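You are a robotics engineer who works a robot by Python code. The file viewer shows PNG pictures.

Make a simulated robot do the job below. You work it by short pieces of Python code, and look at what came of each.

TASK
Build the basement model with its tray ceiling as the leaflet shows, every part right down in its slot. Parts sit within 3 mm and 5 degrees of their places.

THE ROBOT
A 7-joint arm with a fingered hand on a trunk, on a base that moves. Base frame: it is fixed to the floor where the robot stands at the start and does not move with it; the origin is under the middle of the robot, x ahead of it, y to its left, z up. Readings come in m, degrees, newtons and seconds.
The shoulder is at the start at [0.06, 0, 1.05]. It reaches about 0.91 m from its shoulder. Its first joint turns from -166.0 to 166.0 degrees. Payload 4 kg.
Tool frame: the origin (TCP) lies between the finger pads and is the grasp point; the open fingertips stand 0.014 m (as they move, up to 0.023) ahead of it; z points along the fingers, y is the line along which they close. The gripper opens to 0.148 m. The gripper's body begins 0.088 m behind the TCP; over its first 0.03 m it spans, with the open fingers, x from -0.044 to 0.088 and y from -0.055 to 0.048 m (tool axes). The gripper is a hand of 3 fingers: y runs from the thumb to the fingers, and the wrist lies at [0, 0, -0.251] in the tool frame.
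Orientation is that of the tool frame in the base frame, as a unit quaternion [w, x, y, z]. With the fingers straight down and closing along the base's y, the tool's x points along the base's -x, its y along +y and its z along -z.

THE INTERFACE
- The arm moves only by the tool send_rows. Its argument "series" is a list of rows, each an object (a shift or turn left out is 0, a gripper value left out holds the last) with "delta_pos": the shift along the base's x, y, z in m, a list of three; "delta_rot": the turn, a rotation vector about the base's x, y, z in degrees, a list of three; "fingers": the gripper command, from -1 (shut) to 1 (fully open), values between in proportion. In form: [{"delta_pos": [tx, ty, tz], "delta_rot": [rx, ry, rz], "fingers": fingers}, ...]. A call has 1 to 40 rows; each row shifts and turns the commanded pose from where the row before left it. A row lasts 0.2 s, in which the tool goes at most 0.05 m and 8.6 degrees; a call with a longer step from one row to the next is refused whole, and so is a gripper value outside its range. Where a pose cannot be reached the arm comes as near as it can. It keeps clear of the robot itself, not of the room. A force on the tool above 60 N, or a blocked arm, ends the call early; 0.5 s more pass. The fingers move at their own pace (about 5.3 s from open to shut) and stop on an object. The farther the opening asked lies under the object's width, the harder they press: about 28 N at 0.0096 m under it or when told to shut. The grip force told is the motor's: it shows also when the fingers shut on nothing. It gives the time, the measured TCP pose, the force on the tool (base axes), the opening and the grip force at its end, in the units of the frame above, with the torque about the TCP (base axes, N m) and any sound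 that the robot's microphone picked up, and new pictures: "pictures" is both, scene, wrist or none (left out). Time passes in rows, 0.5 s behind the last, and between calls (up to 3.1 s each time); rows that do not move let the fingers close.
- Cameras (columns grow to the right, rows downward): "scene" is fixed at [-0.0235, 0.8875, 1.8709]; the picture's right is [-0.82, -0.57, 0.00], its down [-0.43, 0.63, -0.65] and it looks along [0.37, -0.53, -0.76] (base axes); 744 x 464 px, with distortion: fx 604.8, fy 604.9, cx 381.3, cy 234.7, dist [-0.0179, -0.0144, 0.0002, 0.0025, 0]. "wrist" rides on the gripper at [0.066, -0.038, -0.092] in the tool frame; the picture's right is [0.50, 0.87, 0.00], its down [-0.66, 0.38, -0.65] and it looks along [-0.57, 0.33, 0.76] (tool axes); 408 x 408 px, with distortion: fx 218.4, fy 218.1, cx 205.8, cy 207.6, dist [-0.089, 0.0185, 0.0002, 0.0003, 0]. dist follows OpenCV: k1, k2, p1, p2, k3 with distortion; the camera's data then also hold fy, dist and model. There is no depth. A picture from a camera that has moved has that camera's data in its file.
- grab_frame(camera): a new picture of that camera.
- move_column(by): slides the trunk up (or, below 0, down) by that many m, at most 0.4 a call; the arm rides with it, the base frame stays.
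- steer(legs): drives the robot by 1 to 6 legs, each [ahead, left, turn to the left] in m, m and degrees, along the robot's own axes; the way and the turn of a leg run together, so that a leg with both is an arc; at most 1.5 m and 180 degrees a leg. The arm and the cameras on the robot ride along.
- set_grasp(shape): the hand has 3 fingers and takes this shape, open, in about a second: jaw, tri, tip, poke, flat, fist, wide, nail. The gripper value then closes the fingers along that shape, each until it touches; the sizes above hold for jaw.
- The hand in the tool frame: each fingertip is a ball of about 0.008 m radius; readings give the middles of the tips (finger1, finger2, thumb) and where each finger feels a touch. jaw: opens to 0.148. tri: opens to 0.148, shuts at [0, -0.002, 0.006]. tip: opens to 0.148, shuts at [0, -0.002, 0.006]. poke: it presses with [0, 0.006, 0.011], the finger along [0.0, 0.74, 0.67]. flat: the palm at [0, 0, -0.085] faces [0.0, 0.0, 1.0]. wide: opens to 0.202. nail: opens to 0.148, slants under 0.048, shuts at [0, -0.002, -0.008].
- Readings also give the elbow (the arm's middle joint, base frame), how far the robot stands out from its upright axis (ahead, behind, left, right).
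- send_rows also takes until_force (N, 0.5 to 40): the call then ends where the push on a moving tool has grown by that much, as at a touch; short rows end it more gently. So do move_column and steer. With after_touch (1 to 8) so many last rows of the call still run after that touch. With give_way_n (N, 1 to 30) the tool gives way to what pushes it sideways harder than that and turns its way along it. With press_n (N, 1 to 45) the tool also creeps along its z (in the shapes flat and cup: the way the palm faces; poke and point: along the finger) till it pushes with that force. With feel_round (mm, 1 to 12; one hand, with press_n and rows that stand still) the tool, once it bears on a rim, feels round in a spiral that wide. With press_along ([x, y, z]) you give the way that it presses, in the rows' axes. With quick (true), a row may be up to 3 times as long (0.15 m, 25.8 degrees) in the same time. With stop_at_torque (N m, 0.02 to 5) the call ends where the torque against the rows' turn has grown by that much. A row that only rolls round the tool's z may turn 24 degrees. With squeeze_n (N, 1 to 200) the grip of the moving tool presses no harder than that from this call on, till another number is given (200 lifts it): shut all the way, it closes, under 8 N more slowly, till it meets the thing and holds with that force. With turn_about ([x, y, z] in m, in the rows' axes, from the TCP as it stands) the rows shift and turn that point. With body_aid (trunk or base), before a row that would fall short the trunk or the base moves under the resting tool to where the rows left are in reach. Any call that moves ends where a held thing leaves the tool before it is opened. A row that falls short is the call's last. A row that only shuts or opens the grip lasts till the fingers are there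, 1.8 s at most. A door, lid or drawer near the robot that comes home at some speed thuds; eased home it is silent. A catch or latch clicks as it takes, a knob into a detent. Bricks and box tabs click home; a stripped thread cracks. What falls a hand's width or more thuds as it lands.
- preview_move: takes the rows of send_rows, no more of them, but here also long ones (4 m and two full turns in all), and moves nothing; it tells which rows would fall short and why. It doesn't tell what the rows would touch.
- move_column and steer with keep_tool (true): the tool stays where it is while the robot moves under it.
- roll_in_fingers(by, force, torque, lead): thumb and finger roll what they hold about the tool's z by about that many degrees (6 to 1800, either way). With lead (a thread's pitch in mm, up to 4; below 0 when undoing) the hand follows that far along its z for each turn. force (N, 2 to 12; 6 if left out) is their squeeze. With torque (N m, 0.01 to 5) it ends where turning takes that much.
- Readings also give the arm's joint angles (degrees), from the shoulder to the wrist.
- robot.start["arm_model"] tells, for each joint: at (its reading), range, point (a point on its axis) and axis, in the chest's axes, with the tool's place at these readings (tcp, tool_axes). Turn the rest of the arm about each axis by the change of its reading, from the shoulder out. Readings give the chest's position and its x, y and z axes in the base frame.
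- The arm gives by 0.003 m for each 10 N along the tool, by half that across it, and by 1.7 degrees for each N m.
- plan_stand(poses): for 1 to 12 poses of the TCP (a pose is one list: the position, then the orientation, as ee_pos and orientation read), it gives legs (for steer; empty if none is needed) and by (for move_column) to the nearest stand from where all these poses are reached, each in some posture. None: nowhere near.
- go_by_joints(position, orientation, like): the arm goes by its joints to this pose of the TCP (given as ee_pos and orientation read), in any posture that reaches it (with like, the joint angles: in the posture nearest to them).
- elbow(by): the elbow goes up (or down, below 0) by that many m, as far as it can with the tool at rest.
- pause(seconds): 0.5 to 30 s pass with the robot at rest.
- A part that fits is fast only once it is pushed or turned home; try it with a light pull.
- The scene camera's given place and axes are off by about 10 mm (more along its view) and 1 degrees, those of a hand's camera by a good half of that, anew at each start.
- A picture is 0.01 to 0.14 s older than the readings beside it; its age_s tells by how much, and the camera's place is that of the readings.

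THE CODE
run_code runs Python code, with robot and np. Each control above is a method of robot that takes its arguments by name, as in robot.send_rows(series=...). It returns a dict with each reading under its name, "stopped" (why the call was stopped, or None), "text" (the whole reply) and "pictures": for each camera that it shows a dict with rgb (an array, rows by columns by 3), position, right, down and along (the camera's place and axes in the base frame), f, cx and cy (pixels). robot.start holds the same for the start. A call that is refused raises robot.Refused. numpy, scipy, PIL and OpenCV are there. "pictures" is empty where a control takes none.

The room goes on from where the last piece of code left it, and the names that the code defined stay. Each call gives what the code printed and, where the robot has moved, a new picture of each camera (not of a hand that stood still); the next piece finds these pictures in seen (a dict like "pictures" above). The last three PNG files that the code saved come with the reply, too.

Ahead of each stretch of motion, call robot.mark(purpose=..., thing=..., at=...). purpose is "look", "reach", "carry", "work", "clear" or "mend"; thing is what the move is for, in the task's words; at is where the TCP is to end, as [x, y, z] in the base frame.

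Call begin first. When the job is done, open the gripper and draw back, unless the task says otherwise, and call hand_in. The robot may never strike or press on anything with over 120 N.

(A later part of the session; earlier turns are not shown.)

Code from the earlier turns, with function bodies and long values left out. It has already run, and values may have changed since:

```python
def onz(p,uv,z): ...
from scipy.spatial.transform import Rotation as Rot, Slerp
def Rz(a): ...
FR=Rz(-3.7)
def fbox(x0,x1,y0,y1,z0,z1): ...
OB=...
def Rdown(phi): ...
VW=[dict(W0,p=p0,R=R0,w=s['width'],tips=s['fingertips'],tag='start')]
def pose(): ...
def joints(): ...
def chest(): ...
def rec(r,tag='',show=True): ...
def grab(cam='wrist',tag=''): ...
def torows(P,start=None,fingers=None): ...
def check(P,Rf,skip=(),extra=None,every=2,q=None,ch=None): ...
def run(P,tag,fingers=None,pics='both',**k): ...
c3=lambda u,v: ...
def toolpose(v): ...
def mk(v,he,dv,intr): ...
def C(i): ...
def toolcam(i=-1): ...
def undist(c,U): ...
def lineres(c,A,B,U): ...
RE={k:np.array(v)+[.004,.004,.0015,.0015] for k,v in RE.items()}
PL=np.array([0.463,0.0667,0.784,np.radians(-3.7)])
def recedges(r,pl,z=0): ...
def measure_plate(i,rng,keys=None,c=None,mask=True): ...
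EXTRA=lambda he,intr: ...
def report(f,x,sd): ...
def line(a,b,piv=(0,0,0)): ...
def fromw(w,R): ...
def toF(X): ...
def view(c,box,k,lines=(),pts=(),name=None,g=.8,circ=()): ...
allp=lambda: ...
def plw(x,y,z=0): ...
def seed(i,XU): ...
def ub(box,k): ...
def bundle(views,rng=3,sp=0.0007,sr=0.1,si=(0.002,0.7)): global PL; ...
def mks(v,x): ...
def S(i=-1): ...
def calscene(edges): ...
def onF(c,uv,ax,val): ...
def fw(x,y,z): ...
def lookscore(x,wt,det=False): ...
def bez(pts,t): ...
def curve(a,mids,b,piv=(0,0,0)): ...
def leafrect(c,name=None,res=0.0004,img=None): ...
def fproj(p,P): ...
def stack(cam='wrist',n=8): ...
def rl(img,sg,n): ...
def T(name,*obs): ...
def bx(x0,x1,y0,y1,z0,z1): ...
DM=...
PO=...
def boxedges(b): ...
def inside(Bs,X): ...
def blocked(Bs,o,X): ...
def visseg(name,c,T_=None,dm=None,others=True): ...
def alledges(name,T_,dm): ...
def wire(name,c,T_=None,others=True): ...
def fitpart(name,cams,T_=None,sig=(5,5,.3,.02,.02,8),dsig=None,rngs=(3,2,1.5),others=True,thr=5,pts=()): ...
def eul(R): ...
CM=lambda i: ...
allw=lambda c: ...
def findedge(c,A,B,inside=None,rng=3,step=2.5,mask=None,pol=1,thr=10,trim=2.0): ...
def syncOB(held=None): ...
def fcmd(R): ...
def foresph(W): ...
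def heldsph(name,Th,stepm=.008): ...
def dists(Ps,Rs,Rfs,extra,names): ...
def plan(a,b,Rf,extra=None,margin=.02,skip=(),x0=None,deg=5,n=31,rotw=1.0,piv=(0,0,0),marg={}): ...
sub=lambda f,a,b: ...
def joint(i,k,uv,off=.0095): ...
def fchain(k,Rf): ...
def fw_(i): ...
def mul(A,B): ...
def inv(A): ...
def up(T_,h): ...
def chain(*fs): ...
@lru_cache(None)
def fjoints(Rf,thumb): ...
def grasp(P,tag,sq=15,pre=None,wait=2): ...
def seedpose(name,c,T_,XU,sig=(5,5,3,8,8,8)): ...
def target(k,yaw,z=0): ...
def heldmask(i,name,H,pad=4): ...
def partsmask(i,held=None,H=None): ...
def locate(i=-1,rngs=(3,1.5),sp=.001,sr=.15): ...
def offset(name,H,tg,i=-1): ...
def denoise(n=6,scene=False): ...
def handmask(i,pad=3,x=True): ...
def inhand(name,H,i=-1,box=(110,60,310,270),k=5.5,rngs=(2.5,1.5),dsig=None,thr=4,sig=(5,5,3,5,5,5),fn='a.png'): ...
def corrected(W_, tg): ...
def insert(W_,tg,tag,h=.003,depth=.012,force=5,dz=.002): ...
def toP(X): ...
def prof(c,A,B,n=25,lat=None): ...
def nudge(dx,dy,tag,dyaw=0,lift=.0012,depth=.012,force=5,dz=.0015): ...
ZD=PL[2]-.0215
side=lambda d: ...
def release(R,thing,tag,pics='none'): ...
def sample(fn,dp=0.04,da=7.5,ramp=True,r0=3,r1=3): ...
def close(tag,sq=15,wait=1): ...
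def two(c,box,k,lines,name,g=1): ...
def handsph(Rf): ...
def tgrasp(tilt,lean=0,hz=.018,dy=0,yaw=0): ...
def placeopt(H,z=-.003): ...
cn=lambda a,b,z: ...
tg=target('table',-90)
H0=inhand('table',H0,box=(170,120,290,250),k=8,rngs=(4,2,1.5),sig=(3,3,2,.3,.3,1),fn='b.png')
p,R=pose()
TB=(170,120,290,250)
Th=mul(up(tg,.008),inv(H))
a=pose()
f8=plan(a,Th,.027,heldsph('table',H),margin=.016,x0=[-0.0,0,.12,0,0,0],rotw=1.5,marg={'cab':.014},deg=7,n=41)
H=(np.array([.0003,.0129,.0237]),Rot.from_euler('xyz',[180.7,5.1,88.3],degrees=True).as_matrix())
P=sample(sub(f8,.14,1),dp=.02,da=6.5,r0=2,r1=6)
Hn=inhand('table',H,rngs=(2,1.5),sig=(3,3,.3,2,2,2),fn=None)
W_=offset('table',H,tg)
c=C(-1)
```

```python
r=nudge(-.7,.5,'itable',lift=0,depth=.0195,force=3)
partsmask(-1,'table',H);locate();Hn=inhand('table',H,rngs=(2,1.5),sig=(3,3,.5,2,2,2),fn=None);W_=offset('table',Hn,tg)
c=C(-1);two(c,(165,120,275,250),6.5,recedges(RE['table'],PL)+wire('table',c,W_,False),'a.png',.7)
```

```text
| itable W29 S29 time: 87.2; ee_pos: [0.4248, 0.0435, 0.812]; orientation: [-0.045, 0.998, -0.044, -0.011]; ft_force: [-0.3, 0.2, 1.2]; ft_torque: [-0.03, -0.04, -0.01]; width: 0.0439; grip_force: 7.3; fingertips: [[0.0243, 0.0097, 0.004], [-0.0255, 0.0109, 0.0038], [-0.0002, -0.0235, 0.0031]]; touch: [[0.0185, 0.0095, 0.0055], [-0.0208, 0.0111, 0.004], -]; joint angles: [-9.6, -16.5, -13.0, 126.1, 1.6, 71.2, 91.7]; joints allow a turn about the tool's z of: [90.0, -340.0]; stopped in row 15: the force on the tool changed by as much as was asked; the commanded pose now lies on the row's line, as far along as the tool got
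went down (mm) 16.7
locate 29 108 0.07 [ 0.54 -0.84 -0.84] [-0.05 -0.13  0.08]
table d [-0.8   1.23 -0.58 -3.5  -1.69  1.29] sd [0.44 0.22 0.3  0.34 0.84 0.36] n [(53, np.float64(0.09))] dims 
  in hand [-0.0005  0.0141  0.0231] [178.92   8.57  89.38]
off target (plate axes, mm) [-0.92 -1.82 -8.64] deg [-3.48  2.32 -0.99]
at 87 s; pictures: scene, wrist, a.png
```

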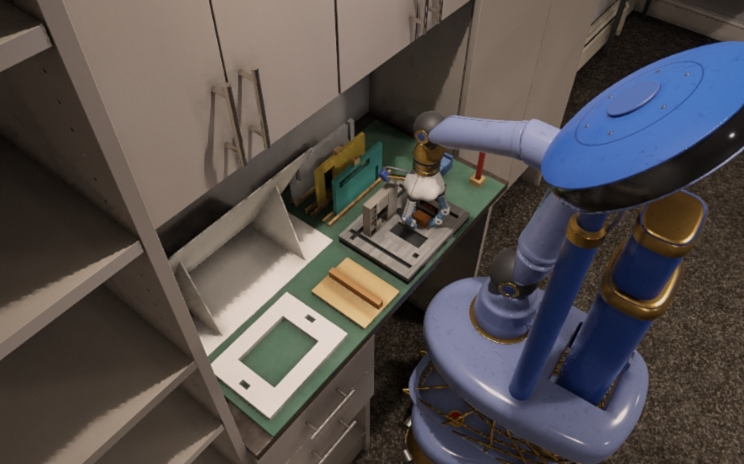

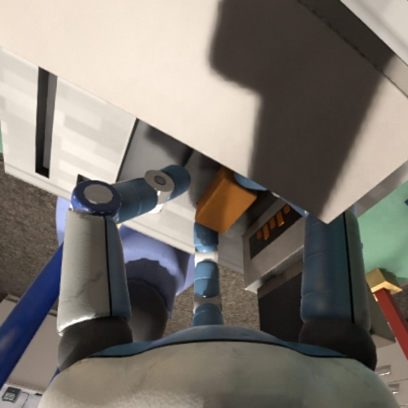

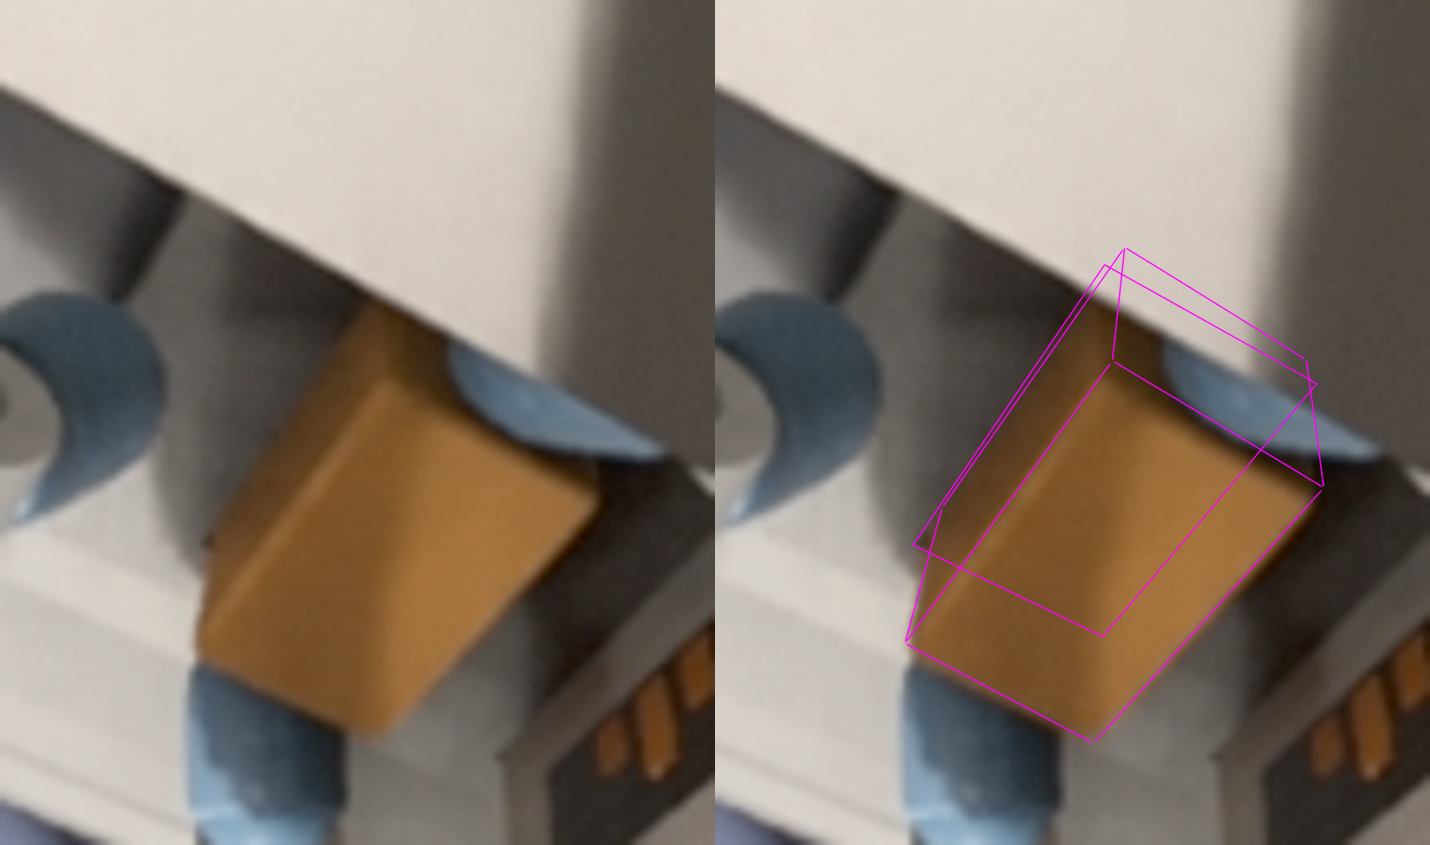

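```python
robot.mark(purpose='clear',thing='coffee table',at=pose()[0].tolist())
r=rec(robot.send_rows(series=[{'fingers':float(fcmd(.037))}],pictures='both',squeeze_n=10),'rtable')
PO['table']=target('table',-90,-.01);PO['sofa']=(fw(.144,.082,ZD),FR@Rz(.3));syncOB()
partsmask(-1);locate();fitpart('table',[(C(-1),handmask(-1,1,False))],sig=(2,2,3,3,3,3),rngs=(3,1.5))
view(C(-1),(165,120,275,250),7,wire('table',C(-1)),name='a.png',g=.7)
gS=(np.array([.0185-.0047+.0052,0,.0408+.006]),Rdown(90));Gs=mul(PO['sofa'],gS);Vs=up(Gs,.022)
f10=plan(pose(),Vs,lambda t:.037 if t<.15 else .03,margin=.016,x0=[0,0,.12,0,0,0],rotw=1.5,marg={'cab':.014},deg=7,n=41)
P=sample(f10,dp=.022,da=6.5,r0=5,r1=5);check(P,.037);
```

```text
| rtable W30 S30 time: 88.3; ee_pos: [0.4246, 0.0438, 0.8124]; orientation: [-0.045, 0.998, -0.044, -0.01]; ft_force: [-1.1, 0.7, 3.7]; mean force: [-0.12, 0.61, 1.67]; ft_torque: [-0.07, -0.04, -0.02]; width: 0.0583; grip_force: 0.1; fingertips: [[0.0315, 0.019, 0.0051], [-0.0311, 0.0191, 0.006], [-0.0006, -0.0367, 0.0058]]; touch: [[0.0296, 0.0234, 0.0144], -, -]; joint angles: [-9.6, -16.6, -13.0, 126.1, 1.6, 71.2, 91.8]; joints allow a turn about the tool's z of: [90.0, -340.0]
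locate 30 119 0.07 [ 0.42 -0.83 -1.15] [ 0.03 -0.04  0.06]
table d [-0.12 -0.59  2.3  -1.77 -1.41  0.68] sd [0.56 0.37 0.44 0.61 0.58 0.33] n [(55, np.float64(0.12))] dims 
min clearances [('plate', (-0.0003), (0.0)), ('table#0', (0.0031), (0.0)), ('fire#0', (0.0069), (0.0)), ('fire#1', (0.0107), (0.0)), ('sofa#1', (0.0121), (1.0)), ('cab', (0.0141), (0.73))] q6 96.0 L 0.488 len 0.34
    [0.065 0.271 0.812] tilt 5.0;    [0.063 0.273 0.856] tilt 5.0;    [0.055 0.272 0.889] tilt 5.0;    [0.052 0.262 0.912] tilt 6.0;    [0.058 0.243 0.923] tilt 7.0;    [0.075 0.214 0.924] tilt 6.0;    [0.1   0.177 0.912] tilt 5.0;    [0.13  0.132 0.885] tilt 3.0;    [0.163 0.082 0.844] tilt 0.0;
0 [0.425 0.044 0.817] [-10. -17. -13. 125.   1.  72.  91.] 0.0 [(0.0038, 'tip', 'table#0'), (0.0041, 'tip', 'plate'), (0.0087, 'fing', 'fire#0')]
2 [0.425 0.046 0.839] [-11. -17. -13. 122.   1.  77.  88.] 0.0 [(0.014, 'fing', 'fire#0'), (0.0143, 'tip', 'table#0'), (0.0147, 'tip', 'fire#0')]
4 [0.417 0.047 0.877] [-13. -18. -13. 115.  -0.  85.  79.] 0.0 [(0.016, 'fing', 'fire#1'), (0.0161, 'fing', 'bar#0'), (0.017, 'tip', 'fire#1')]
6 [0.411 0.039 0.908] [-16. -18. -15. 110.  -2.  92.  67.] 0.0 [(0.0133, 'tip', 'fire#1'), (0.0266, 'fing', 'fire#1'), (0.0287, 'fing', 'bar#0')]
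8 [0.415 0.018 0.923] [-17. -16. -19. 106.  -3.  96.  51.] 0.0 [(0.0199, 'tip', 'fire#1'), (0.0248, 'wrist', 'h1'), (0.0251, 'fore', 'h1')]
10 [ 0.432 -0.015  0.923] [-18. -12. -25. 102.  -5.  96.  32.] 0.0 [(0.0183, 'wrist', 'h1'), (0.0186, 'fore', 'h1'), (0.019, 'tip', 'fire#1')]
12 [ 0.453 -0.052  0.912] [-17.  -8. -31. 100.  -5.  92.  14.] 0.0 [(0.0145, 'wrist', 'cab'), (0.0148, 'fore', 'cab'), (0.016, 'tip', 'fire#1')]
14 [ 0.474 -0.087  0.893] [-14.  -3. -36.  99.  -3.  88.  -3.] 0.0 [(0.0256, 'wrist', 'cab'), (0.0258, 'fore', 'cab'), (0.0448, 'tip', 'fire#1')]
16 [ 0.493 -0.12   0.87 ] [-11.   2. -39.  98.   1.  82. -18.] 0.0 [(0.0307, 'tip', 'sofa#1'), (0.0456, 'fore', 'cab'), (0.047, 'wrist', 'cab')]
18 [ 0.505 -0.141  0.852] [ -8.   6. -40.  98.   3.  78. -28.] 0.0 [(0.0162, 'tip', 'sofa#1'), (0.0328, 'tip', 'sofa#2'), (0.0328, 'tip', 'sofa#3')]
20 [ 0.51  -0.151  0.844] [ -6.   7. -41.  98.   5.  76. -32.] 0.0 [(0.0149, 'tip', 'sofa#1'), (0.0248, 'tip', 'sofa#0'), (0.0295, 'fing', 'right')]
at 88 s; pictures: scene, wrist, a.png
```

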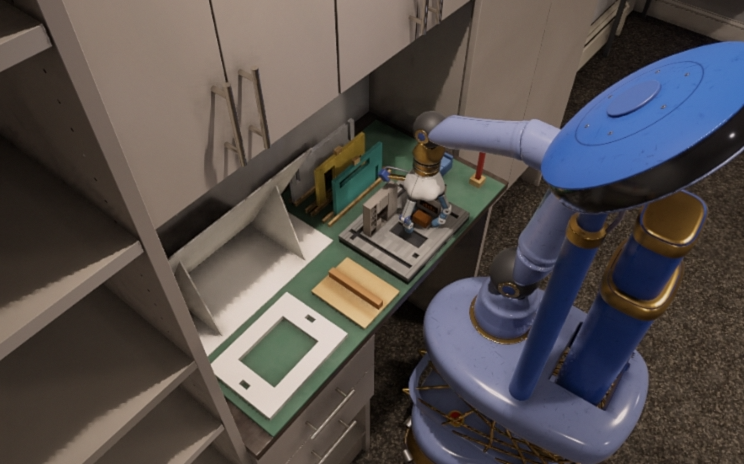

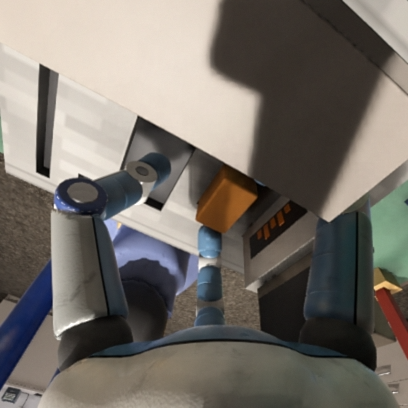

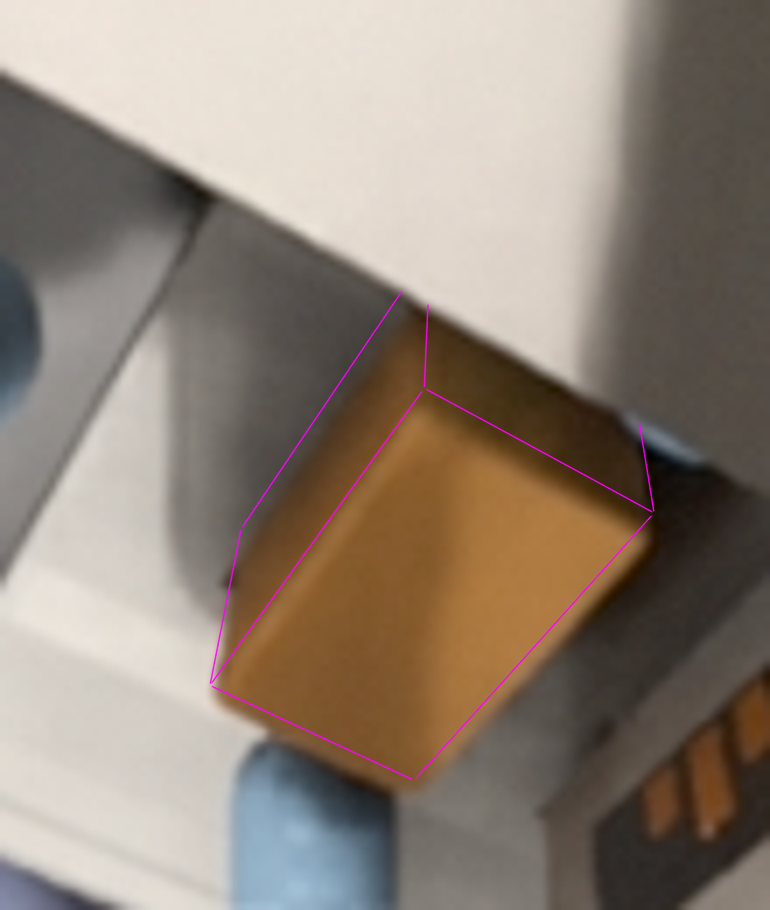

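```python
robot.mark(purpose='reach',thing='sofa',at=Gs[0].tolist())
r=run(sample(sub(f10,0,.25),dp=.022,da=6.5,r0=5,r1=2),'up');i1=len(VW)-1;denoise(4,True)
partsmask(-1);locate()
for k in('table','fire','bar'): fitpart(k,[(C(i),handmask(i,1,False)) for i in ((i1,30) if k=='table' else (i1,30,28))]+[(S(-1),None)]*(k=='bar'),sig=(2,2,3,2,2,2),rngs=(4,2.5,1.5))
view(C(-1),(40,0,380,280),3.6,sum([wire(k,C(-1)) for k in('table','fire','bar')],[]),name='a.png',g=.8);
```

```text
| up W31 S31 time: 90.1; ee_pos: [0.4158, 0.047, 0.8894]; orientation: [-0.033, 0.99, 0.134, -0.029]; ft_force: [0.1, 0.7, -0.2]; ft_torque: [0.01, -0.03, -0.01]; width: 0.0571; grip_force: 0.0; fingertips: [[0.0313, 0.0192, 0.0059], [-0.0328, 0.0186, 0.0052], [-0.0006, -0.0367, 0.0058]]; joint angles: [-13.2, -18.0, -12.9, 113.6, -0.5, 87.7, 75.6]; joints allow a turn about the tool's z of: [100.0, -310.0]
locate 31 243 0.07 [-0.03 -1.63 -0.87] [ 0.21 -0.09 -0.2 ]
table d [-0.46 -1.17  1.93 -2.7  -1.64  0.7 ] sd [0.19 0.16 0.23 0.33 0.3  0.21] n [(66, np.float64(0.2)), (63, np.float64(0.16))] dims 
fire d [ 0.01  1.02 -0.55  1.53  0.06 -0.5 ] sd [0.23 0.18 0.19 0.11 0.16 0.22] n [(118, np.float64(0.28)), (69, np.float64(0.39)), (81, np.float64(0.35))] dims 
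bar d [ 0.23 -1.78  0.81 -0.89  0.14 -0.53] sd [0.06 0.35 0.15 0.2  0.04 0.06] n [(131, np.float64(0.22)), (22, np.float64(0.07)), (91, np.float64(0.15)), (76, np.float64(0.42))] dims
at 90 s; pictures: scene, wrist, a.png
```

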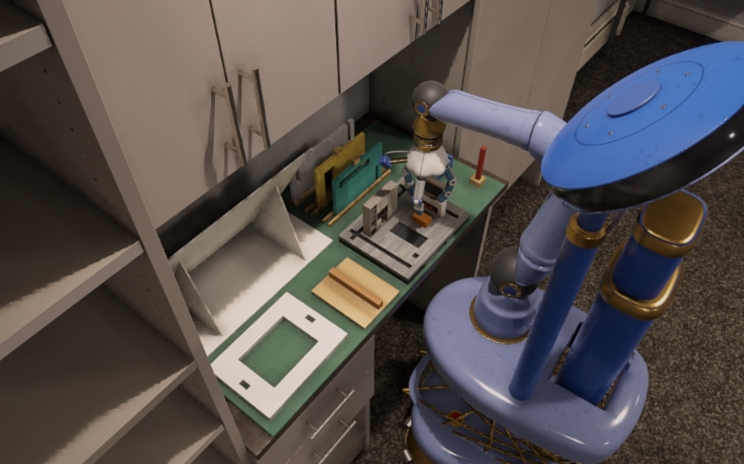

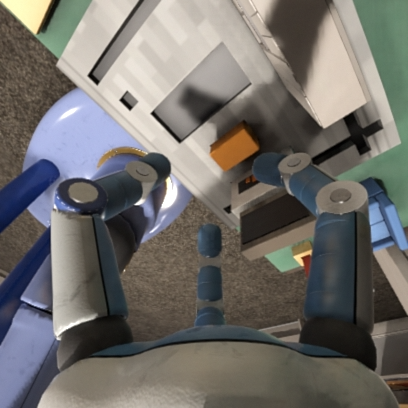

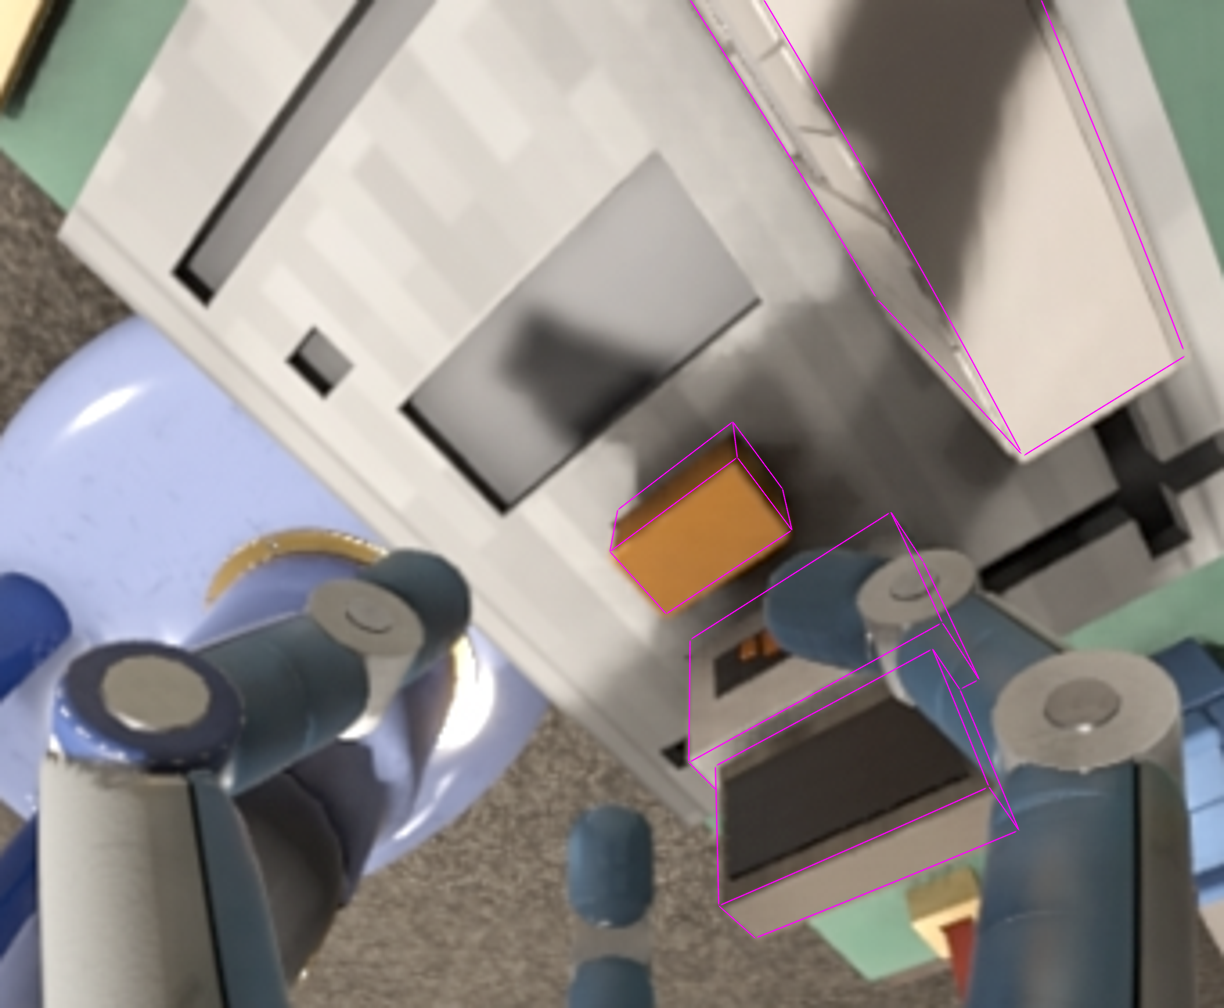

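```python
r=run(sample(sub(f10,.25,1),dp=.022,da=6.5,r0=2,r1=5),'Vs',fingers=fcmd(.026));denoise(3)
Ts,dms=fitpart('sofa',[CM(-1)],sig=(5,5,.3,.1,.1,2),rngs=(3,2,1.5),others=False,dsig=1);print(toF(Ts[0]),eul(FR.T@Ts[1]))
view(C(-1),(90,70,300,280),5.5,wire('sofa',C(-1),Ts),name='a.png',g=.6);
```

```text
| Vs W32 S32 time: 93.5; ee_pos: [0.5101, -0.1505, 0.8413]; orientation: [-0.002, 0.728, 0.685, 0.0]; ft_force: [0.1, 0.4, 0.1]; ft_torque: [-0.02, 0.03, 0.01]; width: 0.0349; grip_force: 0.2; fingertips: [[0.0212, 0.0132, 0.0059], [-0.0237, 0.0132, 0.0067], [0.0, -0.0261, 0.006]]; joint angles: [-5.5, 7.4, -40.1, 98.2, 4.9, 76.4, -32.2]; joints allow a turn about the tool's z of: [250.0, -140.0]
sofa d [ 0.16  1.21 -0.14  0.05 -0.01  0.04] sd [0.1  0.26 0.29 0.09 0.09 0.08] n [(214, np.float64(0.18))] dims [34.5 81.1 26.9  8.5 50.2  7.3 39.3]
[0.1441 0.0832 0.7747] [ 0.05 -0.    0.34]
at 94 s; pictures: scene, wrist, a.png
```

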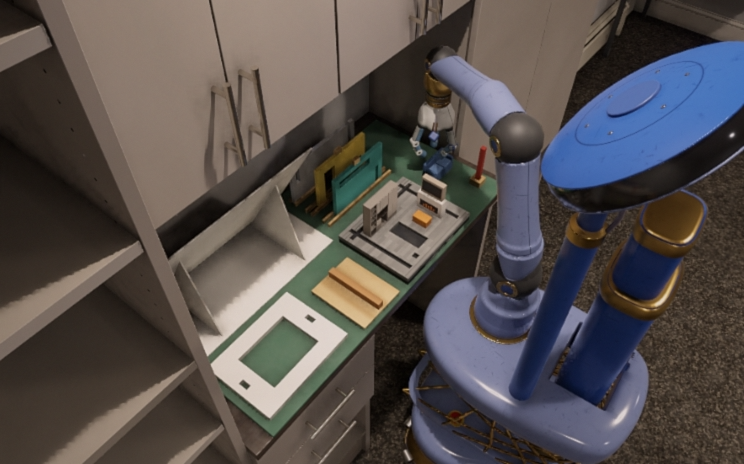

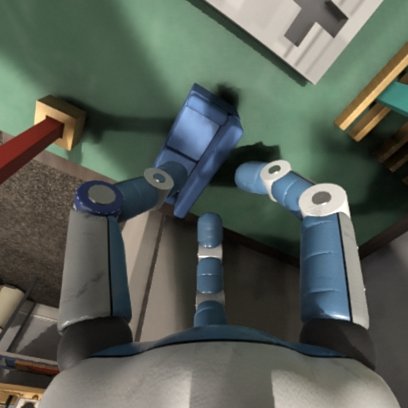

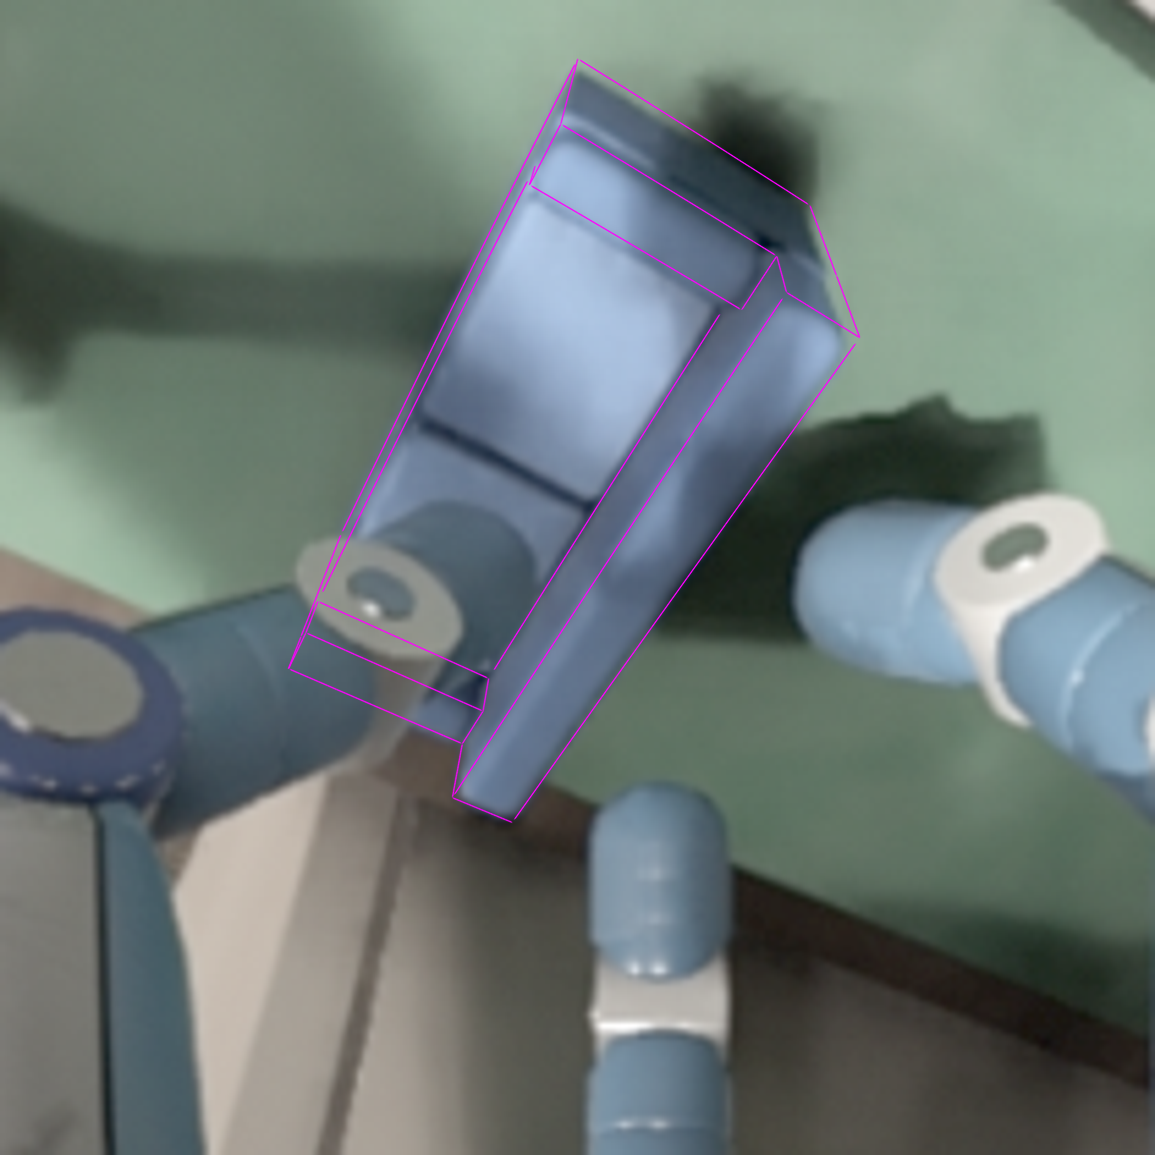

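```python
DM['sofa']=np.array([.036,.082,.029,.009,.05,.0073,.0385]);c=C(-1)
Ts=(fw(.144,.0826,ZD),FR@Rz(.33));gS=(np.array([.018-.0045+.0052,0,.0398+.006]),Rdown(90));Gs=mul(Ts,gS);Gs=(Gs[0]+pose()[0]-c['pt'],Gs[1])
r=run(sample(line(pose(),Gs),dp=.005,r0=1,r1=2),'ats',until_force=3);c=C(-1);H0=mul(inv((c['pt'],c['Rt'])),Ts);SB=(130,85,270,255)
H0=inhand('sofa',H0,box=SB,k=6,rngs=(3,2,1.5),sig=(3,3,.3,.3,.3,1),fn='a.png',dsig=.7);print('wanted',inv(gS)[0])
if r['stopped'] is None:
    r=close('gsofa',sq=10);H=inhand('sofa',H0,box=SB,k=6,rngs=(4,2,1.5),sig=(3,3,.5,5,5,5),fn='b.png',dsig=.7)
```

```text
| ats W33 S33 time: 94.9; ee_pos: [0.5103, -0.1511, 0.82]; orientation: [-0.001, 0.728, 0.685, 0.0]; ft_force: [0.9, -0.4, 0.5]; ft_torque: [-0.01, 0.0, 0.0]; width: 0.0349; grip_force: 0.1; fingertips: [[0.0212, 0.0132, 0.0059], [-0.0237, 0.0132, 0.0067], [0.0, -0.0261, 0.006]]; joint angles: [-5.2, 8.0, -39.9, 101.4, 5.4, 72.6, -32.7]; joints allow a turn about the tool's z of: [260.0, -140.0]
sofa d [ 0.09  0.44  0.13 -0.16  0.06  0.29] sd [0.23 0.11 0.29 0.15 0.15 0.08] n [(233, np.float64(0.21))] dims [35.  81.4 27.   8.8 50.1  7.3 39.2]
  in hand [ 0.0014 -0.0186  0.0461] [179.92   0.29  90.22]
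wanted [-0.     -0.0187  0.0458]
| gsofa W34 S34 time: 96.9; ee_pos: [0.5105, -0.1511, 0.8203]; orientation: [-0.001, 0.728, 0.685, 0.0]; ft_force: [0.2, -0.1, -0.2]; mean force: [-0.06, 0.07, 0.02]; ft_torque: [-0.07, 0.01, 0.02]; width: 0.0103; grip_force: 10.0; fingertips: [[0.0063, 0.0052, 0.0048], [-0.0059, 0.0049, 0.005], [0.0001, -0.016, 0.0059]]; touch: [[0.0031, 0.0005, 0.0046], [-0.0036, 0.001, 0.0053], [0.0, -0.0111, 0.006]]; joint angles: [-5.2, 8.1, -39.9, 101.4, 5.4, 72.6, -32.7]; joints allow a turn about the tool's z of: [260.0, -140.0]
sofa d [-0.72 -0.68  0.06 -0.84  0.19 -0.54] sd [0.29 0.13 0.45 0.17 0.19 0.09] n [(199, np.float64(0.27))] dims [35.4 82.  28.1  9.  50.2  7.4 38.9]
  in hand [ 0.0007 -0.0193  0.0462] [-179.89    1.13   89.68]
at 97 s; pictures: scene, wrist, a.png, b.png
```

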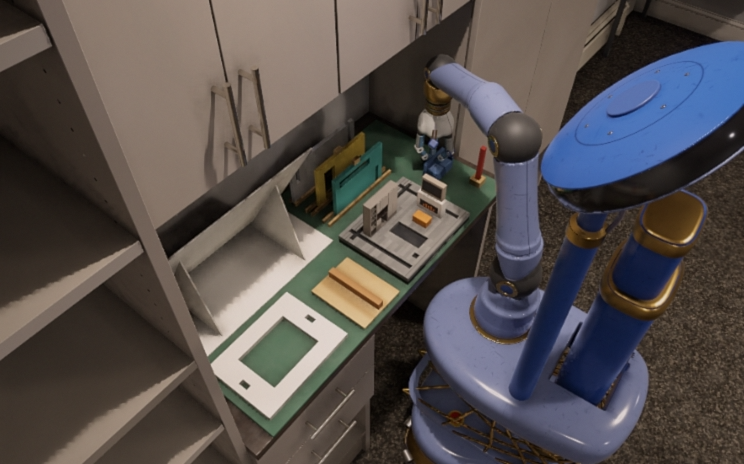

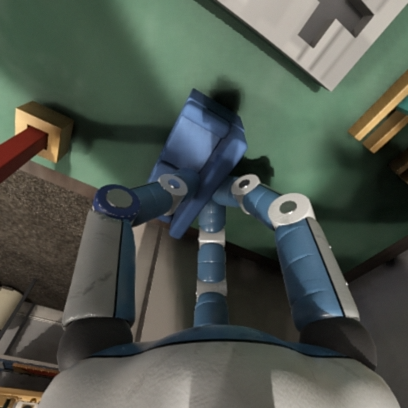

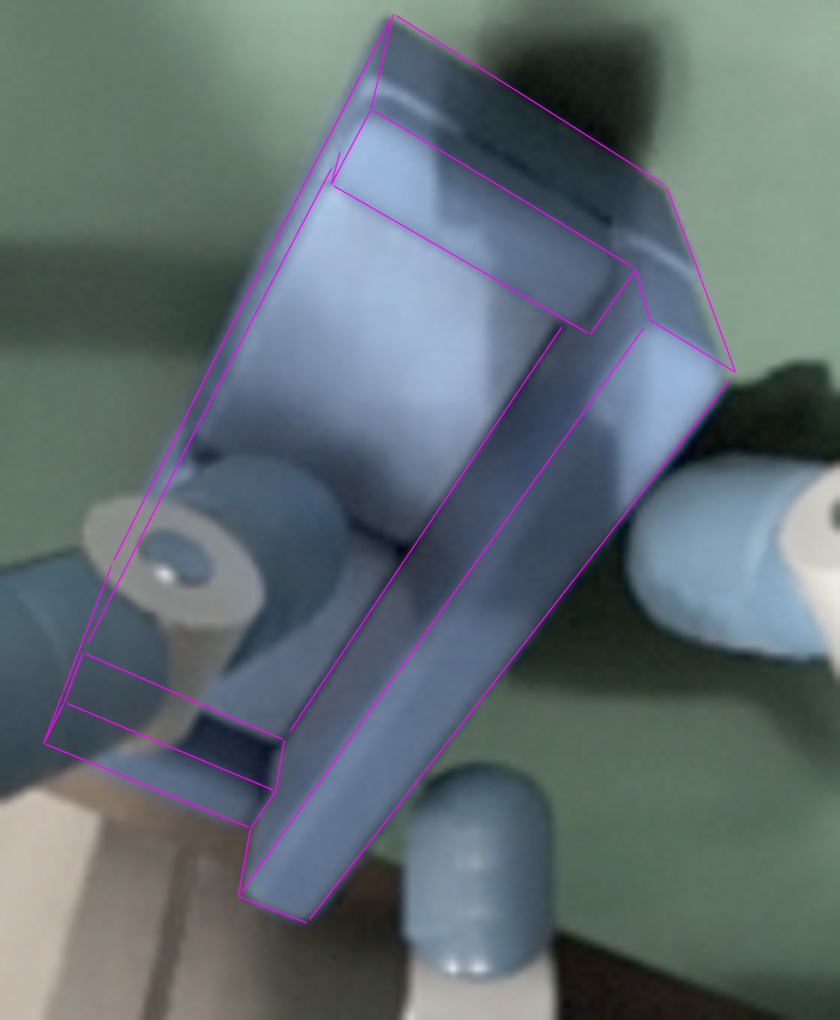

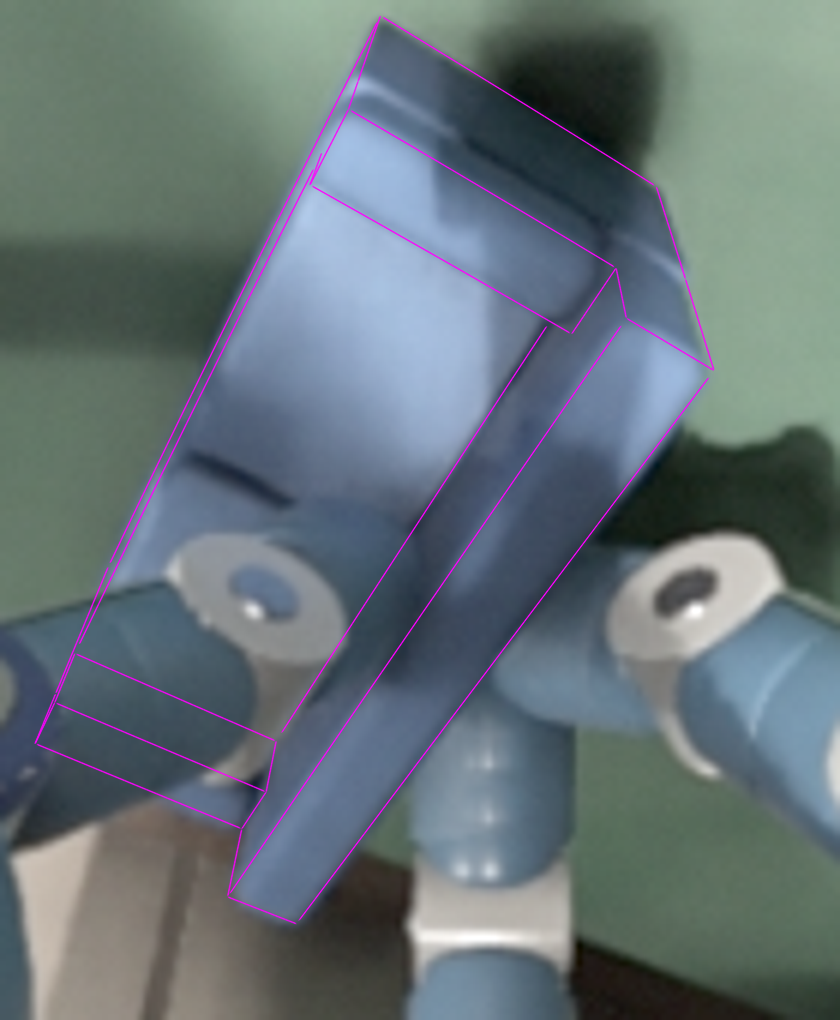

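```python
syncOB('sofa');tg=target('sofa',90);Th=mul(up(tg,.009),inv(H));a=pose()
f11=plan(a,Th,.015,heldsph('sofa',H),margin=.018,x0=[-0.02,0,.14,0,-.04,0],rotw=1.5,marg={'cab':.014},deg=7,n=41)
robot.mark(purpose='carry',thing='sofa',at=mul(up(tg,-.009),inv(H))[0].tolist())
P=sample(sub(f11,0,.10),dp=.02,da=6.5,r0=4,r1=2);q=check(P,.015,extra=heldsph('sofa',H))
P2=sample(sub(f11,.10,1),dp=.022,da=6.5,r0=2,r1=6);q=check(P2,.015,extra=heldsph('sofa',H),q=q)
```

```text
min clearances [('desk', (-0.0012), (0.0)), ('plate', (0.009), (1.0)), ('bar#0', (0.0141), (1.0)), ('fire#1', (0.0172), (0.76)), ('h1', (0.0177), (0.39)), ('table#0', (0.0191), (0.98))] q6 93.0 L 0.481 len 0.414
    [0.164 0.082 0.82 ] tilt 0.0;    [0.135 0.101 0.875] tilt 3.0;    [0.111 0.127 0.919] tilt 5.0;    [0.093 0.16  0.951] tilt 6.0;    [0.08  0.198 0.968] tilt 6.0;    [0.073 0.238 0.968] tilt 6.0;    [0.068 0.277 0.949] tilt 5.0;    [0.067 0.309 0.911] tilt 3.0;    [0.066 0.332 0.851] tilt 1.0;
0 [ 0.509 -0.15   0.824] [ -6.   7. -40. 101.   5.  73. -33.] 0.0 [(0.0024, 'held', 'desk'), (0.0351, 'tip', 'desk'), (0.0411, 'held', 'plate')]
2 [ 0.499 -0.143  0.843] [ -6.   4. -39. 102.   3.  75. -35.] 0.0 [(0.0204, 'held', 'desk'), (0.0354, 'held', 'plate'), (0.0497, 'fing', 'right')]
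4 [ 0.488 -0.135  0.865] [ -7.  -1. -38. 102.   1.  77. -37.] 0.0 [(0.0355, 'held', 'plate'), (0.0417, 'held', 'desk'), (0.0481, 'fing', 'post#0')]
0 [ 0.484 -0.13   0.873] [ -8.  -3. -38. 102.  -0.  78. -37.] 0.0 [(0.0393, 'held', 'plate'), (0.0485, 'wrist', 'cab'), (0.0488, 'fore', 'cab')]
2 [ 0.467 -0.111  0.907] [-10.  -9. -35. 101.  -3.  82. -41.] 0.0 [(0.0336, 'wrist', 'cab'), (0.0338, 'fore', 'cab'), (0.0482, 'held', 'fire#1')]
4 [ 0.452 -0.085  0.937] [-12. -15. -31. 100.  -6.  87. -44.] 0.0 [(0.024, 'wrist', 'h1'), (0.0242, 'fore', 'h1'), (0.0262, 'held', 'fire#1')]
6 [ 0.44  -0.052  0.96 ] [-15. -19. -26. 100.  -7.  91. -47.] 0.0 [(0.0194, 'wrist', 'h1'), (0.0195, 'fore', 'h1'), (0.0218, 'held', 'fire#1')]
8 [ 0.432 -0.011  0.97 ] [-19. -21. -21. 100.  -8.  93. -50.] 0.0 [(0.0269, 'fore', 'h1'), (0.0269, 'wrist', 'h1'), (0.0301, 'held', 'fire#1')]
10 [0.429 0.03  0.962] [-22. -22. -17. 103.  -8.  93. -53.] 0.0 [(0.025, 'held', 'fire#1'), (0.0313, 'wrist', 'h1'), (0.0314, 'fore', 'h1')]
12 [0.428 0.064 0.936] [-26. -21. -14. 107.  -7.  90. -57.] 0.0 [(0.0207, 'held', 'bar#0'), (0.023, 'held', 'fire#1'), (0.0497, 'wrist', 'h1')]
14 [0.429 0.087 0.901] [-29. -20. -13. 112.  -6.  85. -61.] 0.0 [(0.0211, 'held', 'bar#0'), (0.0313, 'fing', 'bar#0'), (0.0323, 'tip', 'bar#0')]
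16 [0.429 0.099 0.872] [-30. -18. -13. 116.  -6.  81. -65.] 0.0 [(0.0206, 'held', 'table#0'), (0.0209, 'fing', 'bar#0'), (0.0218, 'held', 'bar#0')]
18 [0.429 0.104 0.855] [-31. -17. -14. 119.  -5.  78. -67.] 0.0 [(0.0123, 'held', 'plate'), (0.0146, 'fing', 'bar#0'), (0.0212, 'held', 'table#0')]
19 [0.429 0.105 0.851] [-31. -17. -14. 119.  -5.  78. -67.] 0.0 [(0.009, 'held', 'plate'), (0.0141, 'fing', 'bar#0'), (0.0222, 'held', 'table#0')]
at 97 s; pictures: none, as the robot has not moved
```

```python
S_=S(-1)
for door,bar in [((212,89),(229,93)),((240,72),(256,78)),((409.5,17),(422,22))]:
    A=onF(S_,door,0,.158);print(toF(A),toF(onz(S_,bar,A[2])))
print([toF(onF(S_,uv,0,.126)) for uv in [(245,166),(268,148),(423,33),(439,23),(228,83)]])
def obl(k):
    b=OB[k];return [(b[0]+b[1]@A,b[0]+b[1]@B) for A,B,_,_ in boxedges(np.array([-b[2],b[2]]))]
view(S_,(380,0,490,70),9,obl('h1'),name='a.png')
r=run(P,'lsofa');H=inhand('sofa',H,box=SB,k=6,rngs=(4,2,1.5),sig=(3,3,.5,5,5,5),fn='b.png',dsig=.7)
```

```text
[0.158  0.6806 1.3592] [0.1335 0.6723 1.3592]
[0.158  0.6293 1.3591] [0.1304 0.6253 1.3591]
[0.158  0.2219 1.2653] [0.1296 0.2216 1.2653]
[array([0.126 , 0.6761, 1.2341]), array([0.126 , 0.6277, 1.2365]), array([0.126 , 0.2211, 1.244 ]), array([0.126 , 0.1678, 1.2409]), array([0.126 , 0.676 , 1.3804])]
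| lsofa W35 S35 time: 98.4; ee_pos: [0.4853, -0.1355, 0.8654]; orientation: [0.017, 0.669, 0.743, 0.012]; ft_force: [0.0, 0.6, -0.6]; ft_torque: [0.01, 0.01, 0.0]; width: 0.0102; grip_force: 9.4; fingertips: [[0.0065, 0.0035, 0.0046], [-0.0073, 0.0044, 0.0044], [0.0001, -0.0171, 0.0054]]; touch: [[0.004, -0.0003, 0.0069], [-0.0048, -0.0006, 0.0053], [0.0005, -0.0119, 0.0067]]; joint angles: [-7.3, -1.5, -38.0, 102.2, 0.2, 76.8, -36.8]; joints allow a turn about the tool's z of: [210.0, -130.0]
sofa d [ 0.83  0.04  0.27 -1.64  0.69 -0.12] sd [0.28 0.12 0.45 0.15 0.17 0.07] n [(223, np.float64(0.18))] dims [35.4 81.5 28.   8.9 50.4  7.5 38.3]
  in hand [ 0.0015 -0.0192  0.0465] [-179.21    2.77   89.58]
at 98 s; pictures: scene, wrist, a.png, b.png
```

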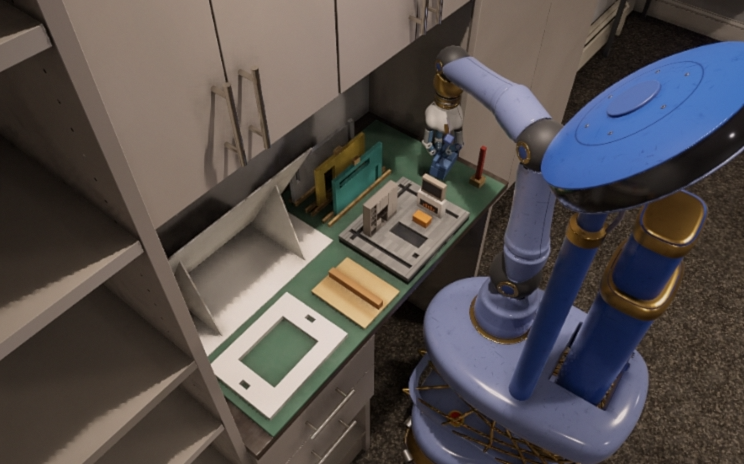

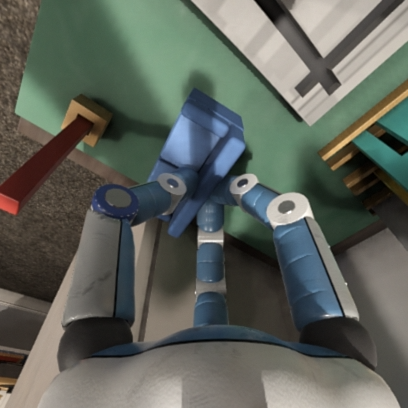

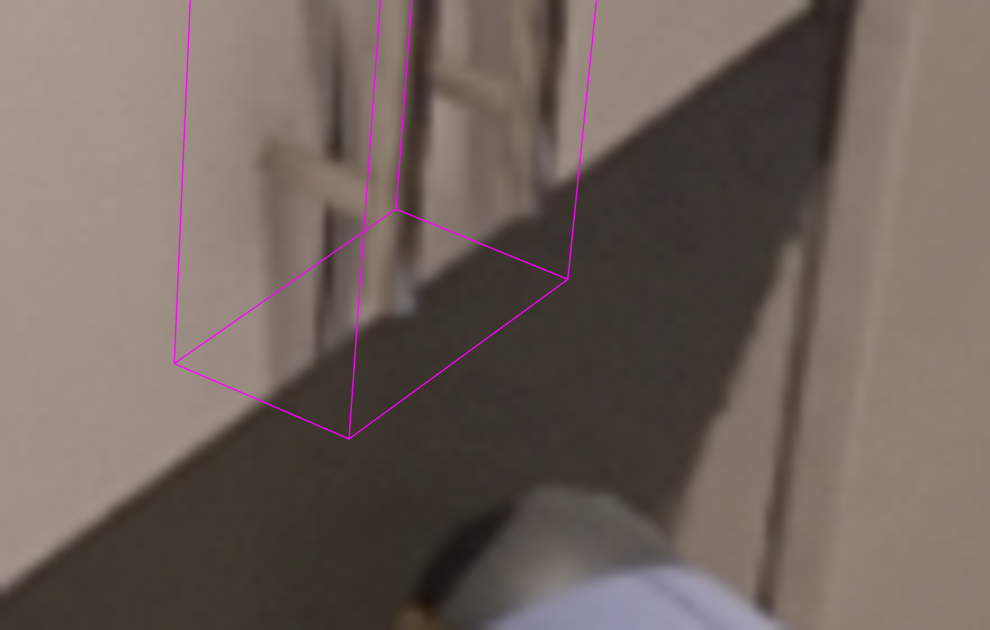

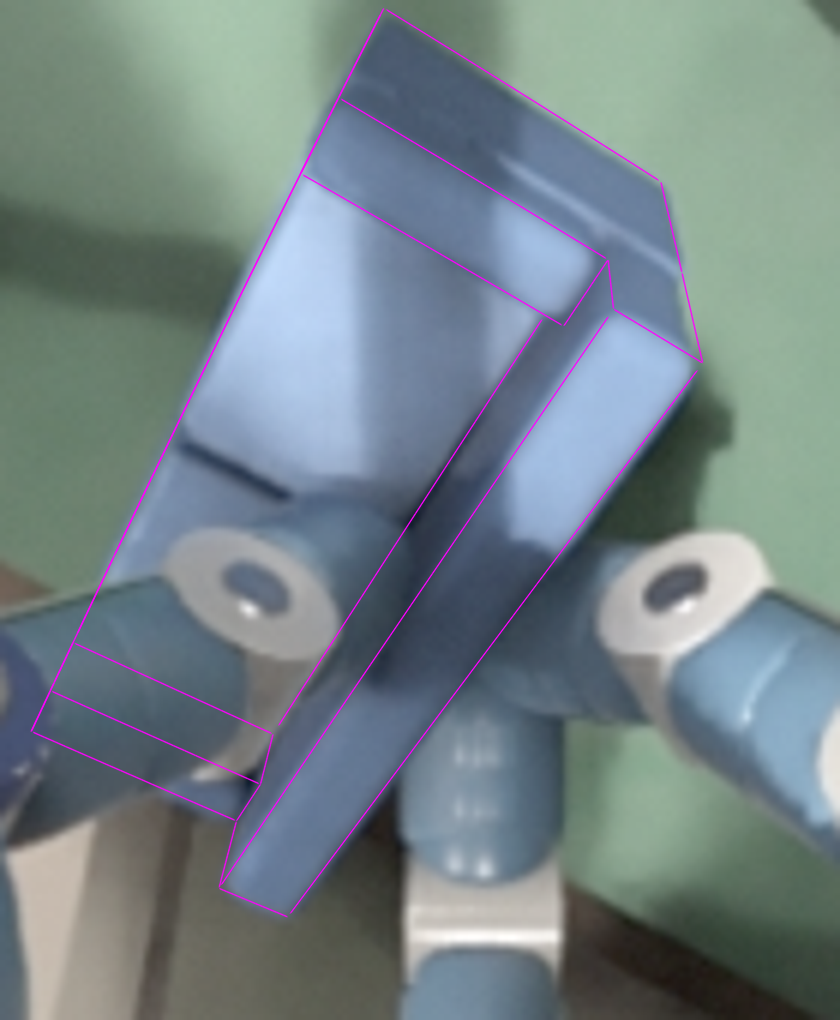

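```python
OB['h1']=fbox(.118,.16,.158,.232,1.232,1.39);OB['h2']=fbox(.118,.16,.617,.687,1.23,1.39)
Th=mul(up(tg,.008),inv(H))
f11=plan(pose(),Th,.015,heldsph('sofa',H),margin=.018,x0=[-0.02,0,.12,0,0,0],rotw=1.5,marg={'cab':.014},deg=6,n=41)
P=sample(f11,dp=.022,da=6.5,r0=2,r1=6);check(P,.015,extra=heldsph('sofa',H),every=4)
r=run(P,'hsofa');denoise(5,True)
H=inhand('sofa',H,rngs=(2.5,1.5,1.2),sig=(3,3,.5,5,5,5),fn=None,dsig=.7);partsmask(-1,'sofa',H);locate();W_=offset('sofa',H,tg)
c=C(-1);two(c,(140,75,260,250),6,recedges(RE['sofa'],PL)+wire('sofa',c,W_,False),'a.png',.7);two(S(-1),(380,195,440,260),10,wire('sofa',S(-1),W_,False)+recedges(RE['sofa'],PL),'b.png',.8)
```

```text
min clearances [('plate', (0.0079), (1.0)), ('bar#0', (0.0141), (1.0)), ('fire#1', (0.0174), (0.74)), ('h1', (0.018), (0.31)), ('table#0', (0.019), (0.98)), ('desk', (0.0294), (1.0))] q6 93.0 L 0.481 len 0.361
    [0.137 0.096 0.865] tilt 2.0;    [0.116 0.117 0.906] tilt 4.0;    [0.1   0.145 0.938] tilt 5.0;    [0.087 0.178 0.959] tilt 6.0;    [0.077 0.215 0.968] tilt 6.0;    [0.071 0.251 0.963] tilt 6.0;    [0.067 0.285 0.943] tilt 5.0;    [0.065 0.314 0.905] tilt 4.0;    [0.066 0.333 0.85 ] tilt 3.0;
0 [ 0.481 -0.132  0.874] [ -8.  -3. -37. 102.  -1.  78. -37.] 0.0 [(0.0409, 'held', 'plate'), (0.0469, 'fing', 'post#0'), (0.0487, 'wrist', 'cab')]
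4 [ 0.451 -0.085  0.938] [-12. -15. -30. 101.  -8.  87. -44.] 0.0 [(0.0201, 'wrist', 'h1'), (0.0203, 'fore', 'h1'), (0.0269, 'held', 'fire#1')]
8 [ 0.432 -0.009  0.968] [-19. -20. -20. 100. -10.  94. -49.] 0.0 [(0.0262, 'fore', 'h1'), (0.0262, 'wrist', 'h1'), (0.0292, 'held', 'fire#1')]
12 [0.427 0.066 0.935] [-26. -20. -13. 107.  -8.  90. -56.] 0.0 [(0.0225, 'held', 'bar#0'), (0.0239, 'held', 'fire#1'), (0.0511, 'held', 'fire#0')]
16 [0.429 0.101 0.87 ] [-30. -18. -12. 117.  -7.  81. -63.] 0.0 [(0.0203, 'held', 'table#0'), (0.021, 'fing', 'bar#0'), (0.0226, 'held', 'bar#0')]
19 [0.43  0.106 0.85 ] [-31. -17. -12. 119.  -7.  77. -65.] 0.0 [(0.0079, 'held', 'plate'), (0.0141, 'fing', 'bar#0'), (0.0222, 'held', 'table#0')]
| hsofa W36 S36 time: 102.8; ee_pos: [0.4308, 0.1075, 0.8506]; orientation: [0.006, 0.034, 0.999, -0.024]; ft_force: [-0.2, 0.4, -0.5]; ft_torque: [-0.02, -0.03, 0.0]; width: 0.0106; grip_force: 9.9; fingertips: [[0.0055, 0.0034, 0.0055], [-0.0061, 0.0042, 0.004], [0.0001, -0.0171, 0.0054]]; touch: [[0.0028, 0.0016, 0.0051], -, [0.0003, -0.0111, 0.0053]]; joint angles: [-33.2, -16.9, -14.2, 119.4, -6.9, 77.5, -65.1]; joints allow a turn about the tool's z of: [250.0, -170.0]
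sofa d [-0.25  0.85  0.17 -0.9  -0.76  0.35] sd [0.29 0.21 0.45 0.29 0.15 0.11] n [(170, np.float64(0.2))] dims [35.7 81.6 27.9  9.  50.4  7.  38.6]
  in hand [ 0.0012 -0.0184  0.0466] [-179.97    3.67   89.89]
locate 36 161 0.05 [ 0.03 -0.84 -0.17] [0.04 0.09 0.08]
off target (plate axes, mm) [1.18 0.87 7.3 ] deg [ 1.   -0.61 -0.28]
at 103 s; pictures: scene, wrist, a.png, b.png
```

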